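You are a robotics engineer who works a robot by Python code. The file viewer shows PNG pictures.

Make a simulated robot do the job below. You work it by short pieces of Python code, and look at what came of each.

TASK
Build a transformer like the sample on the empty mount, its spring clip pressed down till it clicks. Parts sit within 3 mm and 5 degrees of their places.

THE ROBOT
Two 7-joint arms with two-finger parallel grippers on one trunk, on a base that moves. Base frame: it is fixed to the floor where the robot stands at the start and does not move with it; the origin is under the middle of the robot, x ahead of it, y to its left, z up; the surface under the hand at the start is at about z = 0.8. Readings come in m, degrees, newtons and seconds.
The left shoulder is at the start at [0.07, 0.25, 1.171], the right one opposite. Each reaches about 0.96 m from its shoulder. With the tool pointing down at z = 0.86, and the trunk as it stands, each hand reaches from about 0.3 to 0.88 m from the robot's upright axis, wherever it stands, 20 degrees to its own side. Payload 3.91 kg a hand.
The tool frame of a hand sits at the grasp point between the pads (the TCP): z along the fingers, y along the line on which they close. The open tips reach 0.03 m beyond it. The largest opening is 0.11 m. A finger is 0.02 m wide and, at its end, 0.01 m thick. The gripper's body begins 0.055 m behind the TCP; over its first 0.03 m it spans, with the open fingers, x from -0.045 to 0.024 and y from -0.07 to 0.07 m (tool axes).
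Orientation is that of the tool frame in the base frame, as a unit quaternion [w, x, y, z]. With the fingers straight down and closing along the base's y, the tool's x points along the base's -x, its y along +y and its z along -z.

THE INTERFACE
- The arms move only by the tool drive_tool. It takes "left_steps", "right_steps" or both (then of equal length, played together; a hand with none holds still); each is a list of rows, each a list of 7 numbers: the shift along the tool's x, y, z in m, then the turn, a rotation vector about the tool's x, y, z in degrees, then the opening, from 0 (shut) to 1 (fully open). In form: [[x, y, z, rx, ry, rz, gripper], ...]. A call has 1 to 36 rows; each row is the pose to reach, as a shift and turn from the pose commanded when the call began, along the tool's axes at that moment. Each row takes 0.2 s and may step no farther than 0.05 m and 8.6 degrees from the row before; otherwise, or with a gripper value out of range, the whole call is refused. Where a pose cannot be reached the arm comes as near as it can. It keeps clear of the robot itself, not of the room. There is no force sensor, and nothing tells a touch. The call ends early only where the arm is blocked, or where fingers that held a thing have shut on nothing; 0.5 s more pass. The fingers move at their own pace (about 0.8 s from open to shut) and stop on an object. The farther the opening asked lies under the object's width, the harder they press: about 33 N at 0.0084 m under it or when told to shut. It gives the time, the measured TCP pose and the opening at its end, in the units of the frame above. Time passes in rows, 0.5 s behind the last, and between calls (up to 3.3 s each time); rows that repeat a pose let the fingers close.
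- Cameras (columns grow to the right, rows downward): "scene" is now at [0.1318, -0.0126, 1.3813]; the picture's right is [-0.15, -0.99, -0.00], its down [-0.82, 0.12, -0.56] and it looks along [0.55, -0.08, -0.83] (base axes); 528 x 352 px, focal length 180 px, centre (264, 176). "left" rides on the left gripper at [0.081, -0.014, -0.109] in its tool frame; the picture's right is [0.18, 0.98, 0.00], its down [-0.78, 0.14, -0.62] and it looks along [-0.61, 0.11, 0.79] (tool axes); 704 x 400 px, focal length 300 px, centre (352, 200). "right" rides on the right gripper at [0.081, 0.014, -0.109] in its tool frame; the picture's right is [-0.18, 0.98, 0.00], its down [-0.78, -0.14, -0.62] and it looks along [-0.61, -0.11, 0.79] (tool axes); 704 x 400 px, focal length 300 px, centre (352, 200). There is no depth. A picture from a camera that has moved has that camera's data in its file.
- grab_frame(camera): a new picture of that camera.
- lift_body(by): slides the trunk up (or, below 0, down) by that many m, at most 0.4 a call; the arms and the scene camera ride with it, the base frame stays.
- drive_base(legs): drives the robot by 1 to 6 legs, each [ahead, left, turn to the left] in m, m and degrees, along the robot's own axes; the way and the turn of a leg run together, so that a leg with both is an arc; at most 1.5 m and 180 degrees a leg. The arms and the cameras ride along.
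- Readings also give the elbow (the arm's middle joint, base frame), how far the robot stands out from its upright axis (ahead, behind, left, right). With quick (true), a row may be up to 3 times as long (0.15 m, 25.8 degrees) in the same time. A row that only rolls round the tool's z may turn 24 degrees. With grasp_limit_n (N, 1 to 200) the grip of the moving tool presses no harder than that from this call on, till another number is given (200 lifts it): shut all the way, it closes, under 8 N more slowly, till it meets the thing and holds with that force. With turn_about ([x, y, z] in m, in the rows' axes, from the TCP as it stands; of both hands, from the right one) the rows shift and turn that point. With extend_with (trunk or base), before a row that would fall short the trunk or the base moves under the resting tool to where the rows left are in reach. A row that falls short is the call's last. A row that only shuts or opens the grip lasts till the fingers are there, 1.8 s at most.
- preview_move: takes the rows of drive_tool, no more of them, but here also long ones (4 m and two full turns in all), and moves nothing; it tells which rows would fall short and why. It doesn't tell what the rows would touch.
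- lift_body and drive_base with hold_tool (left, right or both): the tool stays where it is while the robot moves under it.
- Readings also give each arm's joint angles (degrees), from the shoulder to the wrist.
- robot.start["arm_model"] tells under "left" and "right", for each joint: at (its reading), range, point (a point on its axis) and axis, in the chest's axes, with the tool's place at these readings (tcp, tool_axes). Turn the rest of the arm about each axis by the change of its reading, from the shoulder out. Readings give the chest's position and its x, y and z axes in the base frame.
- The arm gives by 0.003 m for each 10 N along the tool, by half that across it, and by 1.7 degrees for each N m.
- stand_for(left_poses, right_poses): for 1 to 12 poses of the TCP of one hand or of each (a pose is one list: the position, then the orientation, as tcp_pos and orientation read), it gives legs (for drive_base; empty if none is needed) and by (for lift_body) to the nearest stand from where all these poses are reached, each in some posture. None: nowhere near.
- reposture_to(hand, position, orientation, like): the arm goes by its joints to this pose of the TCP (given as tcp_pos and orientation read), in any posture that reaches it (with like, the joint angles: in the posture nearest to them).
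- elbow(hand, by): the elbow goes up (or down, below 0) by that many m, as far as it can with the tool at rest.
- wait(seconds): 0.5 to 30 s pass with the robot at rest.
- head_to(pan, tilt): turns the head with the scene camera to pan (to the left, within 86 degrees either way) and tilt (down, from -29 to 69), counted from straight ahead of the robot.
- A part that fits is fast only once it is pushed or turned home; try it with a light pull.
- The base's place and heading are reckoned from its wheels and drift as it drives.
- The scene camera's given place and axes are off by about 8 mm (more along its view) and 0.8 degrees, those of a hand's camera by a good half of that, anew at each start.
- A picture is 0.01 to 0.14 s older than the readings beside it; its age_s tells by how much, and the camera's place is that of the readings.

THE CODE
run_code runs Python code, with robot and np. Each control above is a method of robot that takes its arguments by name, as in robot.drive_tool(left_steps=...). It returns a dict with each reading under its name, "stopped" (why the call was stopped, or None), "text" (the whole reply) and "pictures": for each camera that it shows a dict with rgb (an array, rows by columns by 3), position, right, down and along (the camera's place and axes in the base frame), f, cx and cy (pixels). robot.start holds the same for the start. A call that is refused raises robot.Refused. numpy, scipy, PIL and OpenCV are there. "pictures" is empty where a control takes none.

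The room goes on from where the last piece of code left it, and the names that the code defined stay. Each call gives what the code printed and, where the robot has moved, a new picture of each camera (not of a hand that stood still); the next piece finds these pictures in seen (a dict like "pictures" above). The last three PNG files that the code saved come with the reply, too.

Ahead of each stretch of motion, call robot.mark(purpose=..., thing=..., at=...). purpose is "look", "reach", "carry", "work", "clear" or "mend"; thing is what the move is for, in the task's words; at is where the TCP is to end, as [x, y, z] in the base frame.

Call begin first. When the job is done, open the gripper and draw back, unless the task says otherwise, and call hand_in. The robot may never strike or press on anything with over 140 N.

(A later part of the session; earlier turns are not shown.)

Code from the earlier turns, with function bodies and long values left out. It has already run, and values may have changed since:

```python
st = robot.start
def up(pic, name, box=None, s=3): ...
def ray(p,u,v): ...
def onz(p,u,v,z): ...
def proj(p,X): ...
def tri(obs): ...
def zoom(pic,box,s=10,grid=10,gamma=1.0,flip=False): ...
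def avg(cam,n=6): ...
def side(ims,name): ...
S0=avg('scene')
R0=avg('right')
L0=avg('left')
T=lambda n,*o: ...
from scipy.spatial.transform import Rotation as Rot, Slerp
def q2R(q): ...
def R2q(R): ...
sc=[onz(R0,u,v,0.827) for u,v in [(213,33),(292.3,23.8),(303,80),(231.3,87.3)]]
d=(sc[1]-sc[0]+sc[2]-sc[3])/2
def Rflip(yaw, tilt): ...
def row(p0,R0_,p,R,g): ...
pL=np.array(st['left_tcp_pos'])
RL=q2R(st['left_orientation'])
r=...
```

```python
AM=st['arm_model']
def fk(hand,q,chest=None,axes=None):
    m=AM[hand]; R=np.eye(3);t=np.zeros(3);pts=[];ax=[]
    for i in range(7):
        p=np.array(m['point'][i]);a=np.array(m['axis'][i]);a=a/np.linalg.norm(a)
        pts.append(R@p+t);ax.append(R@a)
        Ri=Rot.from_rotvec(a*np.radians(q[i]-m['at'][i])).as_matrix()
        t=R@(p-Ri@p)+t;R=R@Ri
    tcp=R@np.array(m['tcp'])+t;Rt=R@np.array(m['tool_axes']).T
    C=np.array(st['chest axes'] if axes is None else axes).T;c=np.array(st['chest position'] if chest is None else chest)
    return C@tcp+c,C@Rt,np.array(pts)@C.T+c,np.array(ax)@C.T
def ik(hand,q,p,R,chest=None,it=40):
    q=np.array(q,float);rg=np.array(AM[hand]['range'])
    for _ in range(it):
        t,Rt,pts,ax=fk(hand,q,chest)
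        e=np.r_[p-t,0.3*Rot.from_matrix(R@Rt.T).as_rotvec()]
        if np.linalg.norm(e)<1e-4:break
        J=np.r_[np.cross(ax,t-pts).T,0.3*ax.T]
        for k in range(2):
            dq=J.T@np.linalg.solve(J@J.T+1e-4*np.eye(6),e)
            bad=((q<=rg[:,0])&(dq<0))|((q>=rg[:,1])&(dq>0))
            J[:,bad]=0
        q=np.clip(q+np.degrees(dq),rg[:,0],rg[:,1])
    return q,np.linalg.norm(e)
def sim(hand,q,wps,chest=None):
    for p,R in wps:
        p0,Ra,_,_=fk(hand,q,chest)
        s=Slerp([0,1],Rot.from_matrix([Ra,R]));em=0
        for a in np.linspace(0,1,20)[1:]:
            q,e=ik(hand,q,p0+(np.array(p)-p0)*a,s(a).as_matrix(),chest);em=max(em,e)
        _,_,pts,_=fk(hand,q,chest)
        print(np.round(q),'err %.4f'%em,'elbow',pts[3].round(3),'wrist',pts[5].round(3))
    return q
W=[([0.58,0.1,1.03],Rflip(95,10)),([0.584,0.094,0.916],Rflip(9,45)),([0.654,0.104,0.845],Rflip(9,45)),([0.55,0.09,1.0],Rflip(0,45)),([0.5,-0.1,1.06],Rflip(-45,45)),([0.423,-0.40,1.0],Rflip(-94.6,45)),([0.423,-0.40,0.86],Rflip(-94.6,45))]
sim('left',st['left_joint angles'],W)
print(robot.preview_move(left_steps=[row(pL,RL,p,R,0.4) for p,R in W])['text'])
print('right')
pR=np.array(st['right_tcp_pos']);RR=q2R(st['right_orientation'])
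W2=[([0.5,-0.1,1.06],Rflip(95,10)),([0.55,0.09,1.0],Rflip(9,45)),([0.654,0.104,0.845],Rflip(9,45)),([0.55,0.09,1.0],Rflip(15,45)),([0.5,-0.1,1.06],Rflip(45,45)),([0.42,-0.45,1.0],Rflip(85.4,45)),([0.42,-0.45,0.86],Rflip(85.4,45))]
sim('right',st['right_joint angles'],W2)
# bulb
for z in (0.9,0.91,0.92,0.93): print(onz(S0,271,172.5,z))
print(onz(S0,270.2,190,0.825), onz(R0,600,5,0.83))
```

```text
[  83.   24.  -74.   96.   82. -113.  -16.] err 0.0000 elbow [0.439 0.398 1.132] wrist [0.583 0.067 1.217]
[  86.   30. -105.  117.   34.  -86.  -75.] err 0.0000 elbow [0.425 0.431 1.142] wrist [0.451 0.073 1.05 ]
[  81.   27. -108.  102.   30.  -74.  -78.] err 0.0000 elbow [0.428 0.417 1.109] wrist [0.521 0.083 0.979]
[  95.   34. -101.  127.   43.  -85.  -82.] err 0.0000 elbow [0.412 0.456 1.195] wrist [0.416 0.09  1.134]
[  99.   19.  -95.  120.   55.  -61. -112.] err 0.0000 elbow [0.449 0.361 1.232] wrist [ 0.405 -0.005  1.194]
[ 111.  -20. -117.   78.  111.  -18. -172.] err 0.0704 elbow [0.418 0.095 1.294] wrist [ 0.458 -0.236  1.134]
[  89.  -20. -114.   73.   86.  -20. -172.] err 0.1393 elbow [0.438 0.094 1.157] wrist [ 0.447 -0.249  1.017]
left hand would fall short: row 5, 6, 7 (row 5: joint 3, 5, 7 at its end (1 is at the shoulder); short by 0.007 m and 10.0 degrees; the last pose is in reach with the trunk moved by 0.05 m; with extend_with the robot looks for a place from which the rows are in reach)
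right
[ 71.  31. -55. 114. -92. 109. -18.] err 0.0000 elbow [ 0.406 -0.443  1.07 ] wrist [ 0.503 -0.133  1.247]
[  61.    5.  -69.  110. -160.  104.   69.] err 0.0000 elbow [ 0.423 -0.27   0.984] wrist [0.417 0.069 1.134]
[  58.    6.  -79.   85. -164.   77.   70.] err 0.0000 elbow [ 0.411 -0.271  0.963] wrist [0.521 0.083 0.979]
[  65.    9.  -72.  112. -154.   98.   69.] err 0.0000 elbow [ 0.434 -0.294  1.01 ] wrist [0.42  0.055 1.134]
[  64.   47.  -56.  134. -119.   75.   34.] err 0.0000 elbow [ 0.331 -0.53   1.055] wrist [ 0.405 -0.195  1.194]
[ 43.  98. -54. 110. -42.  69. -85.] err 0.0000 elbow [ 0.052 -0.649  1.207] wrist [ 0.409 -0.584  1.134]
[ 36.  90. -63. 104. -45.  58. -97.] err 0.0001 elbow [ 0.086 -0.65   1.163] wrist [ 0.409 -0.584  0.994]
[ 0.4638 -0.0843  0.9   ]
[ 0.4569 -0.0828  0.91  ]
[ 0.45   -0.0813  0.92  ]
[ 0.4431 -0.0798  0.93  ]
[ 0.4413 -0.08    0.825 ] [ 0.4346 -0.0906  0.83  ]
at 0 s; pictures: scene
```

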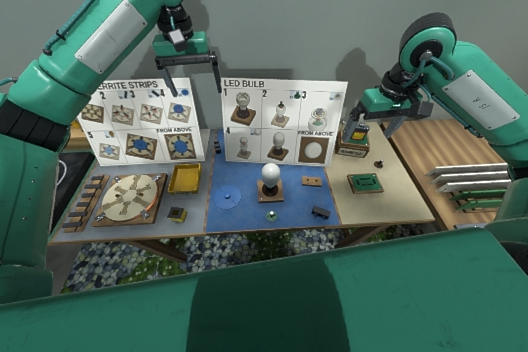

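```python
def rect(p,px,z):
    c=np.array([onz(p,u,v,z) for u,v in px]); e=np.roll(c,-1,0)-c
    print('centre',c.mean(0),'len',np.linalg.norm(e,axis=1),'ang',np.degrees(np.arctan2(e[:,1],e[:,0])).round(1)); return c
rect(S0,[(169.5,207),(184,208.3),(181,218.5),(165.3,217.5)],0.845)
rect(S0,[(172,209.8),(179,210.3),(177.8,215),(170,214.5)],0.845)
rect(S0,[(314.3,205.8),(330.5,211.3),(329,216.7),(312.5,211)],0.835)
T('plate tip',(S0,435.5,167.5),(R0,70,90))
T('plate tip2',(S0,440.5,174.5),(R0,52,57))
for lift in (0.0,0.1,0.15,0.2):
    ch=np.array(st['chest position'])+[0,0,lift]
    print('lift',lift)
    W2=[([0.5,-0.12,1.06+lift/2],Rflip(95,10)),([0.56,0.09,0.97],Rflip(9,45)),([0.654,0.104,0.845],Rflip(9,45)),([0.55,0.09,1.0],Rflip(15,45)),([0.5,-0.1,1.06],Rflip(45,45)),([0.42,-0.45,1.0],Rflip(85.4,45)),([0.42,-0.45,0.86],Rflip(85.4,45)),([0.42,-0.45,1.0],Rflip(85.4,45)),([0.39,0.0,1.04],Rflip(80,35)),([0.38,0.21,0.85],Rflip(75,35))]
    sim('right',st['right_joint angles'],W2,ch)
```

```text
centre [0.3928 0.2331 0.845 ] len [0.048  0.034  0.0497 0.0354] ang [-103.8  170.2   77.9  -12.7]
centre [0.3942 0.2341 0.845 ] len [0.0228 0.0157 0.025  0.0159] ang [-102.7  173.1   77.8  -14.7]
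centre [ 0.3344 -0.2298  0.835 ] len [0.0529 0.0201 0.053  0.0202] ang [-119.7  146.6   60.3  -33.8]
plate tip [ 0.3945 -0.5771  0.9224] [array([-7.2,  0.1]), array([-28.2,  -4. ])]
plate tip2 [ 0.3696 -0.5771  0.9187] [array([-7.9,  0.2]), array([-32.4,  -5.4])]
lift 0.0
[ 71.  34. -54. 115. -91. 110. -19.] err 0.0000 elbow [ 0.395 -0.46   1.069] wrist [ 0.503 -0.153  1.247]
[  58.    6.  -69.  108. -163.  101.   67.] err 0.0000 elbow [ 0.411 -0.273  0.962] wrist [0.427 0.069 1.104]
[  58.    6.  -79.   85. -164.   77.   70.] err 0.0001 elbow [ 0.411 -0.271  0.963] wrist [0.521 0.083 0.979]
[  65.    9.  -72.  112. -154.   98.   69.] err 0.0000 elbow [ 0.434 -0.294  1.01 ] wrist [0.42  0.055 1.134]
[  64.   47.  -56.  134. -119.   75.   34.] err 0.0000 elbow [ 0.331 -0.53   1.055] wrist [ 0.405 -0.195  1.194]
[ 43.  98. -54. 110. -42.  69. -85.] err 0.0000 elbow [ 0.052 -0.649  1.207] wrist [ 0.409 -0.584  1.134]
[ 36.  90. -63. 104. -45.  58. -97.] err 0.0001 elbow [ 0.086 -0.65   1.163] wrist [ 0.409 -0.584  0.994]
[ 43.  98. -54. 110. -42.  69. -85.] err 0.0001 elbow [ 0.052 -0.649  1.207] wrist [ 0.409 -0.584  1.134]
[  68.   32.  -62.  135. -104.   80.   16.] err 0.0000 elbow [ 0.396 -0.445  1.046] wrist [ 0.371 -0.107  1.196]
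[  53.    4.  -85.  109. -139.   71.   25.] err 0.0000 elbow [ 0.392 -0.257  0.934] wrist [0.352 0.105 1.006]
lift 0.1
[ 64.  34. -53. 116. -98. 108. -22.] err 0.0000 elbow [ 0.38 -0.46  1.13] wrist [ 0.503 -0.153  1.297]
[  59.   10.  -84.  104. -164.   89.   79.] err 0.0000 elbow [ 0.413 -0.3    1.07 ] wrist [0.427 0.069 1.104]
[  60.    4.  -94.   76. -164.   65.   82.] err 0.0000 elbow [ 0.415 -0.261  1.069] wrist [0.521 0.083 0.979]
[  68.   12.  -90.  108. -156.   85.   81.] err 0.0000 elbow [ 0.437 -0.315  1.125] wrist [0.42  0.055 1.134]
[  77.   53.  -90.  132. -133.   53.   46.] err 0.0000 elbow [ 0.322 -0.556  1.213] wrist [ 0.405 -0.195  1.194]
[ 78.  93. -99. 106. -47.  62. -92.] err 0.0000 elbow [ 0.07  -0.651  1.267] wrist [ 0.409 -0.584  1.134]
[  67.   82. -108.   95.  -38.   49. -110.] err 0.0001 elbow [ 0.135 -0.644  1.236] wrist [ 0.409 -0.584  0.994]
[  78.   93. -100.  106.  -47.   62.  -92.] err 0.0001 elbow [ 0.07  -0.651  1.267] wrist [ 0.409 -0.584  1.134]
[  82.   37.  -96.  133. -114.   53.   21.] err 0.0000 elbow [ 0.397 -0.476  1.224] wrist [ 0.371 -0.107  1.196]
[  60.    3. -103.  100. -142.   52.   36.] err 0.0000 elbow [ 0.415 -0.255  1.068] wrist [0.352 0.105 1.006]
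lift 0.15
[  60.   34.  -53.  116. -101.  107.  -23.] err 0.0000 elbow [ 0.371 -0.46   1.162] wrist [ 0.503 -0.153  1.322]
[  62.   10.  -93.  100. -164.   83.   87.] err 0.0000 elbow [ 0.419 -0.301  1.133] wrist [0.427 0.069 1.104]
[  60.    2. -102.   69. -164.   59.   89.] err 0.0001 elbow [ 0.416 -0.243  1.12 ] wrist [0.521 0.083 0.979]
[  70.   12.  -98.  105. -157.   79.   88.] err 0.0000 elbow [ 0.441 -0.312  1.184] wrist [0.42  0.055 1.134]
[  84.   51. -106.  130. -144.   44.   57.] err 0.0000 elbow [ 0.336 -0.547  1.286] wrist [ 0.405 -0.195  1.194]
[ 102.   89. -131.  103.  -44.   57.  -99.] err 0.0001 elbow [ 0.091 -0.65   1.312] wrist [ 0.409 -0.584  1.134]
[  81.   74. -134.   89.  -21.   44. -125.] err 0.0000 elbow [ 0.189 -0.631  1.289] wrist [ 0.409 -0.584  0.994]
[ 103.   89. -132.  103.  -44.   57.  -99.] err 0.0000 elbow [ 0.091 -0.65   1.312] wrist [ 0.409 -0.584  1.134]
[  93.   32. -117.  131. -124.   38.   33.] err 0.0001 elbow [ 0.416 -0.45   1.329] wrist [ 0.371 -0.107  1.196]
[  64.    0. -114.   95. -145.   42.   45.] err 0.0000 elbow [ 0.426 -0.233  1.14 ] wrist [0.352 0.105 1.006]
lift 0.2
[  57.   34.  -54.  116. -104.  106.  -25.] err 0.0000 elbow [ 0.362 -0.461  1.196] wrist [ 0.503 -0.153  1.347]
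[  64.    9. -103.   95. -164.   77.   95.] err 0.0001 elbow [ 0.427 -0.29   1.195] wrist [0.427 0.069 1.104]
[  60.   -2. -109.   61. -164.   52.   95.] err 0.0001 elbow [ 0.411 -0.219  1.164] wrist [0.521 0.083 0.979]
[  71.   10. -107.  101. -159.   74.   95.] err 0.0000 elbow [ 0.444 -0.3    1.239] wrist [0.42  0.055 1.134]
[  88.   46. -120.  127. -158.   39.   70.] err 0.0000 elbow [ 0.357 -0.528  1.35 ] wrist [ 0.405 -0.195  1.194]
[  87.   85. -124.   99.  -39.   51. -106.] err 0.0000 elbow [ 0.12  -0.647  1.357] wrist [ 0.409 -0.584  1.134]
[  67.   70. -124.   82.  -18.   44. -130.] err 0.0000 elbow [ 0.205 -0.621  1.301] wrist [ 0.409 -0.584  0.994]
[  88.   85. -125.   99.  -39.   51. -106.] err 0.0001 elbow [ 0.12  -0.647  1.357] wrist [ 0.409 -0.584  1.134]
[  82.   34. -113.  128. -130.   40.   29.] err 0.0001 elbow [ 0.408 -0.457  1.313] wrist [ 0.371 -0.107  1.196]
[  56.    1. -112.   88. -148.   40.   38.] err 0.0000 elbow [ 0.396 -0.238  1.14 ] wrist [0.352 0.105 1.006]
at 0 s; pictures: none, as the robot has not moved
```

```python
for sh,lift in ((-0.15,0),(-0.25,0),(-0.25,0.08),(-0.3,0.0)):
    ch=np.array(st['chest position'])+[0,sh,lift]
    print('shift',sh,lift)
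    W=[([0.55,0.09+sh,1.03],Rflip(0,42)),([0.423,-0.39,0.95],Rflip(-94.6,42)),([0.423,-0.40,0.86],Rflip(-94.6,42)),([0.42,-0.1,1.04],Rflip(-60,42)),([0.38,0.237,0.85],Rflip(-13,35))]
    sim('left',[95,34,-101,127,43,-85,-82],W,ch)
zoom(S0,(40,190,528,300),3.5,grid=20,gamma=0.6).save('a.png')
for u,v in [(52,241),(205,233),(341,224),(434,219.5)]: print(onz(S0,u,v,0.81))
for u,v in [(336,247),(342,240)]: print(onz(S0,u,v,0.0))
```

```text
shift -0.15 0
[ 98.  34. -98. 126.  51. -86. -85.] err 0.0000 elbow [0.409 0.308 1.214] wrist [ 0.423 -0.06   1.171]
[  94.    1. -106.  101.   86.  -32. -172.] err 0.0000 elbow [0.469 0.091 1.195] wrist [ 0.433 -0.263  1.091]
[  86.   -2. -112.   95.   77.  -27. -171.] err 0.0000 elbow [0.467 0.069 1.138] wrist [ 0.433 -0.273  1.001]
[ 104.   47. -102.  140.   65.  -48. -135.] err 0.0000 elbow [0.352 0.377 1.235] wrist [0.356 0.01  1.181]
[ 114.  102. -147.  139.   35.  -44. -135.] err 0.0229 elbow [0.012 0.494 1.128] wrist [0.274 0.261 1.006]
shift -0.25 0
[ 98.  34. -98. 126.  51. -86. -85.] err 0.0000 elbow [0.409 0.208 1.214] wrist [ 0.423 -0.16   1.171]
[ 108.   10. -120.  114.   90.  -17. -172.] err 0.0015 elbow [0.451 0.054 1.281] wrist [ 0.432 -0.263  1.091]
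[  96.    7. -124.  108.   72.  -15. -163.] err 0.0001 elbow [0.467 0.034 1.205] wrist [ 0.433 -0.273  1.001]
[ 122.   64. -123.  142.   80.  -37. -157.] err 0.0000 elbow [0.237 0.352 1.262] wrist [0.356 0.01  1.181]
[ 115.  116. -137.  129.   61.  -44. -171.] err 0.0038 elbow [-0.072  0.365  1.088] wrist [0.274 0.261 1.006]
shift -0.25 0.08
[  90.   33. -104.  124.   40.  -83.  -81.] err 0.0000 elbow [0.415 0.202 1.248] wrist [ 0.423 -0.16   1.171]
[ 104.    4. -131.  110.   63.   -7. -147.] err 0.0001 elbow [0.46  0.012 1.338] wrist [ 0.433 -0.263  1.091]
[  90.    4. -130.  101.   54.  -10. -149.] err 0.0000 elbow [0.47  0.011 1.237] wrist [ 0.433 -0.273  1.001]
[ 111.   62. -129.  141.   57.  -31. -146.] err 0.0000 elbow [0.264 0.344 1.312] wrist [0.356 0.01  1.181]
[ 104.  103. -146.  121.   40.  -24. -147.] err 0.0000 elbow [-0.002  0.392  1.216] wrist [0.274 0.261 1.006]
shift -0.3 0.0
[ 98.  34. -98. 126.  51. -86. -85.] err 0.0000 elbow [0.409 0.158 1.214] wrist [ 0.423 -0.21   1.171]
[ 114.   13. -129.  119.   90.   -9. -172.] err 0.0058 elbow [0.433 0.027 1.32 ] wrist [ 0.427 -0.263  1.09 ]
[  99.   13. -128.  113.   70.  -12. -163.] err 0.0001 elbow [0.46  0.022 1.223] wrist [ 0.433 -0.273  1.001]
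[ 139.   70. -142.  142.   90.  -33. -172.] err 0.0033 elbow [0.18  0.321 1.274] wrist [0.355 0.007 1.181]
[  24.  109.  -70.  122.   54.  -10. -146.] err 0.0068 elbow [0.03  0.334 1.275] wrist [0.274 0.261 1.006]
[0.37   0.6115 0.81  ]
[0.3264 0.1469 0.81  ]
[ 0.2917 -0.288   0.81  ]
[ 0.2617 -0.5959  0.81  ]
[ 0.3599 -0.5767  0.    ]
[ 0.4009 -0.6392  0.    ]
at 0 s; pictures: a.png
```

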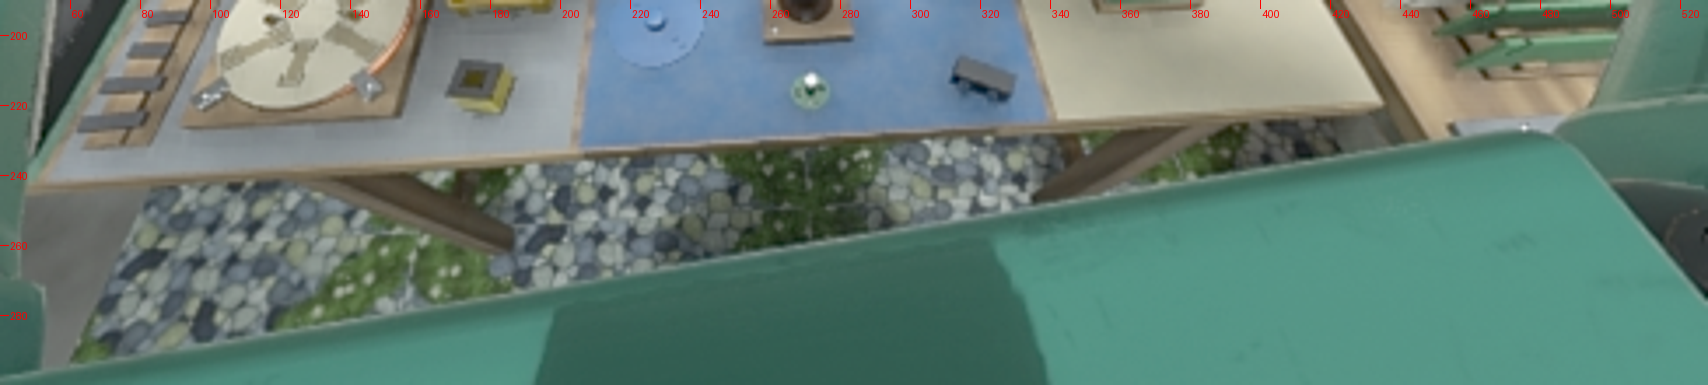

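```python
robot.mark(purpose="reach",thing="lower core half of the transformer",at=[0.654,0.108,0.846])
r=robot.lift_body(by=0.19,hold_tool='right')
print(r['text'])
last=r
```

```text
time_s: 3.5
left_tcp_pos: [0.6219, 0.1052, 1.315]
left_orientation: [-0.001, 0.001, 1.0, 0.001]
left_gripper_width: 0.1101
left_joint angles: [87.0, 23.4, -63.2, 87.5, 85.6, -115.4, 62.4]
left_elbow: [0.442, 0.3935, 1.3561]
right_tcp_pos: [0.4443, -0.3352, 1.0607]
right_orientation: [-0.001, 0.0, 1.0, 0.001]
right_gripper_width: 0.11
right_joint angles: [41.1, 66.2, -51.8, 124.5, -109.2, 93.4, -128.6]
right_elbow: [0.196, -0.6084, 1.2362]
trunk travel left (down, up): [-0.796, 0.144]
robot x, y, heading: [0.0014, -0.0034, -0.3]
stands out: [0.676, 0.29, 0.475, 0.693]
chest position: [0.0051, -0.001, 1.3608]
chest axes: [[1.0, 0.0, -0.0036], [0.0, 1.0, 0.001], [0.0036, -0.001, 1.0]]
head pan, tilt: [-8.4, 55.7]
at 3 s; pictures: scene, left
```

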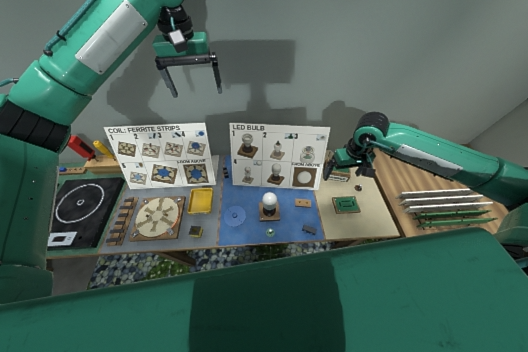

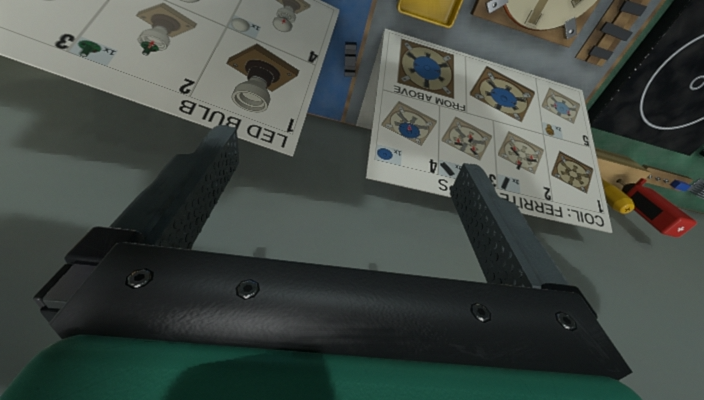

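```python
S1=avg('scene');L1=avg('left');R1=avg('right')
g=robot.grab_frame(camera='right');print(g.keys()); print(g['text'])
T('LED TL',(S0,221,77.3),(S1,230.3,122.7),(L1,293.5,155.5))
T('Fer TR',(S0,189,77.5),(S1,204.7,123.3),(L1,366.3,178.7))
T('LED TR',(S0,348,81.7),(S1,331,126.7))
T('plate tip',(S0,435.5,167.5),(S1,403,192.5),(R0,70,90))
T('plate tip',(S0,426,175),(S1,399,196),(R0,70,90))
T('bulb',(S0,271,172.3),(S1,269.5,198))
def pose(r,h='right'): return np.array(r[h+'_tcp_pos']),q2R(r[h+'_orientation'])
from scipy.interpolate import PchipInterpolator
from scipy.spatial.transform import RotationSpline
def plan(p0,Ra,g0,wps,v=0.04,w=7.5,nmin=2,ease=True):
    P=[np.array(p0,float)]+[np.array(x[0],float) for x in wps];Rs=[Ra]+[x[1] for x in wps];G=[g0]+[x[2] for x in wps]
    s=[0]
    for i in range(1,len(P)):
        a=np.degrees(Rot.from_matrix(Rs[i-1].T@Rs[i]).magnitude())
        s.append(s[-1]+max(np.linalg.norm(P[i]-P[i-1])/v,a/w,0.3))
    fp=PchipInterpolator(s,np.array(P));fr=Slerp(s,Rot.from_matrix(Rs))
    n=max(nmin,int(np.ceil(s[-1])))
    while True:
        wt=np.ones(n)
        if ease and n>=4: wt[0]=wt[-1]=0.5
        ts=np.minimum(np.cumsum(wt)/wt.sum()*s[-1],s[-1])
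        pp=np.r_[[P[0]],fp(ts)];rr=np.r_[[Ra],fr(ts).as_matrix()]
        dp=np.linalg.norm(np.diff(pp,axis=0),axis=1).max()
        da=max(np.degrees(Rot.from_matrix(rr[i].T@rr[i+1]).magnitude()) for i in range(n))
        if dp<=min(0.048,v*1.25) and da<=8.3:break
        n+=1
    return [row(P[0],Ra,pp[i+1],rr[i+1],float(np.interp(ts[i],s,G))) for i in range(n)]
pR,RR=pose(last)
W2=[([0.47,-0.12,1.07],Rflip(95,15)),([0.57,0.095,0.95],Rflip(8,42)),([0.654,0.108,0.846],Rflip(8,42)),([0.56,0.09,1.0],Rflip(10,42)),([0.5,-0.1,1.06],Rflip(45,42)),([0.42,-0.45,0.95],Rflip(85.4,42)),([0.42,-0.45,0.86],Rflip(85.4,42))]
print(robot.preview_move(right_steps=[row(pR,RR,p,R,0.4) for p,R in W2])['text'])
sim('right',last['right_joint angles'],W2,last['chest position'])
```

```text
dict_keys(['stopped', 'text', 'taken', 'pictures'])
taken
LED TL [0.7595 0.0427 1.0645] [array([-0.4,  0.2]), array([-0.8,  0.4]), array([-4. ,  0.9])]
Fer TR [0.7786 0.1501 1.0619] [array([-0.4,  0.3]), array([-0.6, -0.2]), array([-2.7, -0.2])]
LED TR [ 0.6834 -0.3784  1.0577] [array([0.3, 0.1]), array([-0.2, -0.1])]
plate tip [ 0.405  -0.6177  0.9004] [array([-3.1,  0.1]), array([-5.6,  2.4]), array([-38.3,   8.2])]
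plate tip [ 0.4212 -0.6701  0.8244] [array([ 0.6, -0.3]), array([-3.1,  2.1]), array([-10.7,   7.3])]
bulb [ 0.4801 -0.0876  0.8776] [array([-0.,  0.]), array([ 0., -0.])]
every row is in reach
[  41.   35.  -49.  119. -114.  101.  -30.] err 0.0000 elbow [ 0.302 -0.467  1.116] wrist [ 0.474 -0.169  1.254]
[  59.    8.  -95.   92. -164.   77.   87.] err 0.0000 elbow [ 0.41  -0.287  1.152] wrist [0.444 0.077 1.091]
[  56.   -1.  -99.   62. -164.   56.   86.] err 0.0001 elbow [ 0.4   -0.225  1.135] wrist [0.528 0.09  0.987]
[  64.   10.  -96.   99. -159.   80.   88.] err 0.0000 elbow [ 0.427 -0.3    1.186] wrist [0.435 0.068 1.141]
[  77.   49. -104.  127. -145.   46.   54.] err 0.0000 elbow [ 0.338 -0.541  1.296] wrist [ 0.41  -0.19   1.201]
[  83.   82. -126.   97.  -39.   46. -109.] err 0.0001 elbow [ 0.144 -0.643  1.34 ] wrist [ 0.41  -0.577  1.091]
[  69.   72. -124.   86.  -25.   41. -124.] err 0.0001 elbow [ 0.198 -0.625  1.301] wrist [ 0.41  -0.577  1.001]
at 3 s; pictures: scene
```

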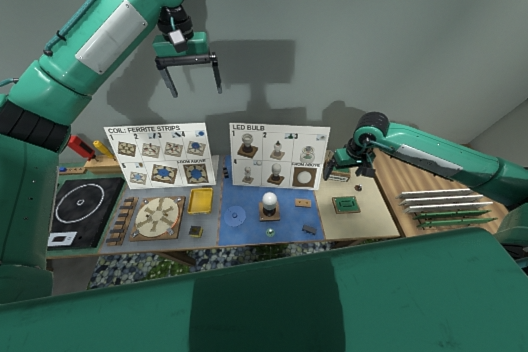

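```python
LOG=[]
state={'g':1.0}
def go(wps,v=0.04,w=7.5,nmin=2,ease=True,prev=True,start=None,**kw):
    global last
    p,R=pose(last) if start is None else start
    rows=plan(p,R,state['g'],wps,v,w,nmin,ease)
    if prev:
        t=robot.preview_move(right_steps=rows)['text']
        if 'every row is in reach' not in t:
            print('NOT MOVED:',t);return None
    last=robot.drive_tool(right_steps=rows,**kw);state['g']=rows[-1][6]
    p1,R1_=pose(last)
    print(len(rows),'rows; stopped',last['stopped'],'tcp',p1,'err mm',((p1-wps[-1][0])*1000).round(1),'rot err',np.degrees(Rot.from_matrix(R1_@wps[-1][1].T).as_rotvec()).round(2),'w',last['right_gripper_width'])
    print('  q',last['right_joint angles'],'elbow',last['right_elbow'],'chest',last['chest position'])
    return last
V={}
def snap(name,n=4):
    p=avg('right',n);p['tp'],p['tR']=pose(last);p['w']=last['right_gripper_width'];V[name]=p;return p
R0['tp'],R0['tR']=pose(st);R0['w']=0.11;V['R0']=R0
snap('R1')
robot.mark(purpose="reach",thing="lower core half of the transformer",at=[0.654,0.108,0.846])
go([([0.47,-0.15,1.05],Rflip(95,17),0.72)])
snap('R2')
```

```text
12 rows; stopped None tcp [ 0.469  -0.1465  1.0518] err mm [-1.   3.5  1.8] rot err [ 0.1  -0.13  0.31] w 0.0788
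  q [38.4, 40.3, -48.0, 119.9, -112.4, 95.1, -33.6] elbow [0.2745, -0.498, 1.1247] chest [0.0054, -0.0012, 1.3615]
at 7 s; pictures: scene, right
```

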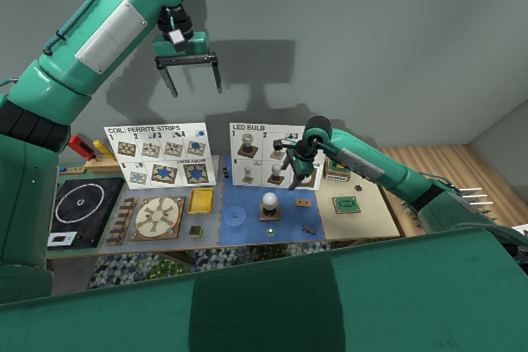

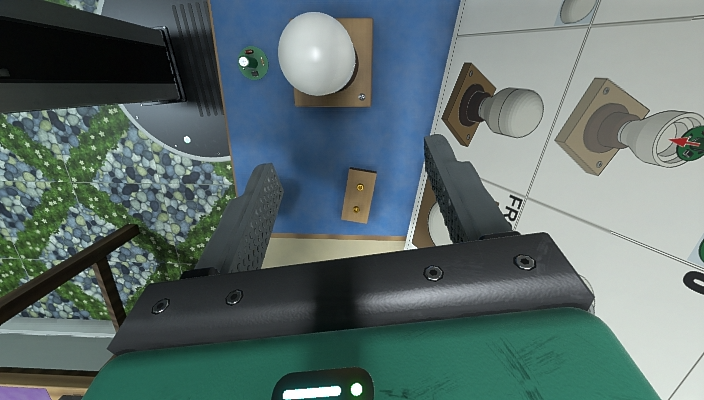

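```python
S2=avg('scene')
Rg=Rflip(8.3,43)
tip=np.array([0.673,0.109,0.824])
go([([0.515,0.02,1.015],Rflip(42,33),0.55),(tip-0.13*Rg[:,2],Rg,0.42)])
snap('R3');L3=avg('left');S3=avg('scene')
up(L3,'a.png',s=2)
```

```text
13 rows; stopped None tcp [0.5883 0.0946 0.9206] err mm [ 3.  -1.6  1.5] rot err [-0.22  0.04 -0.25] w 0.0451
  q [60.7, 6.7, -101.0, 86.6, -164.1, 71.9, 91.7] elbow [0.4141, -0.2784, 1.1591] chest [0.0056, 0.0011, 1.3618]
at 10 s; pictures: scene, right, a.png
```

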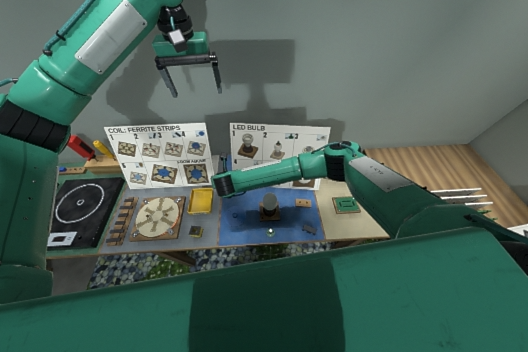

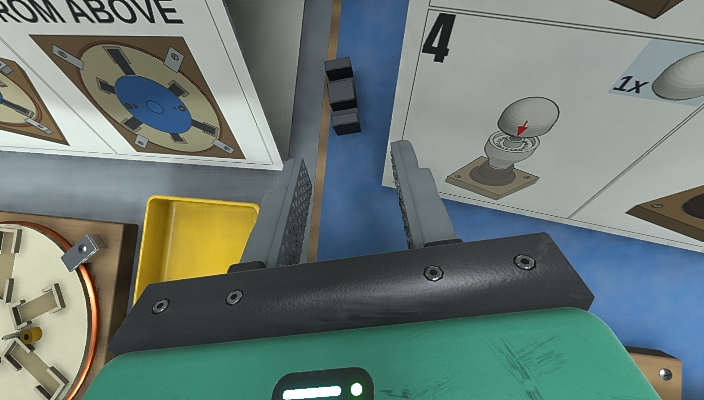

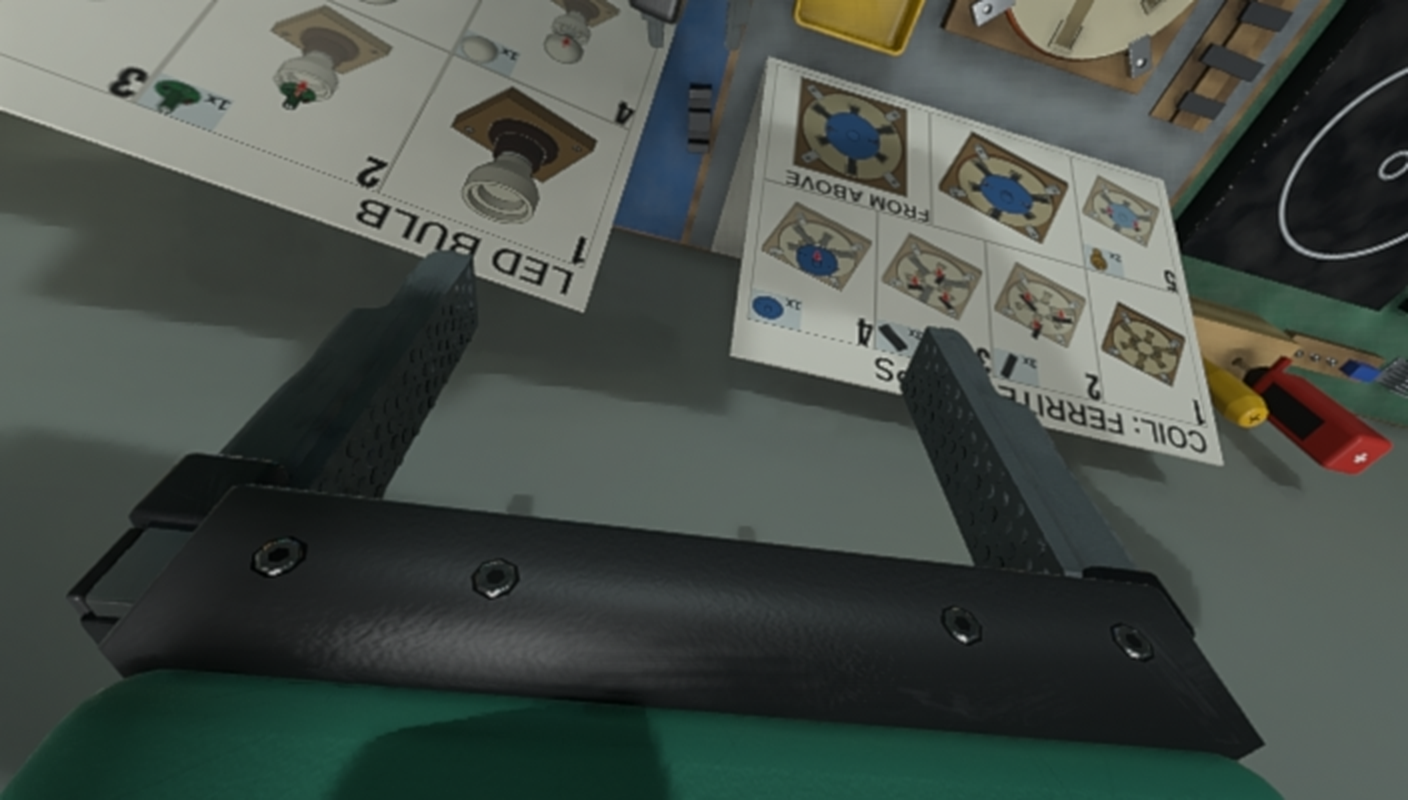

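```python
zoom(V['R3'],(265,0,445,200),7,gamma=0.7).save('a.png')
side([zoom(V['R2'],(330,80,390,240),7),zoom(V['R2'],(410,50,510,180),8),zoom(V['R2'],(245,150,295,200),8)],'b.png')
side([zoom(V['R0'],(395,25,575,185),7),zoom(V['R0'],(215,150,265,200),8)],'c.png')
```

```text
at 10 s; pictures: a.png, b.png, c.png
```

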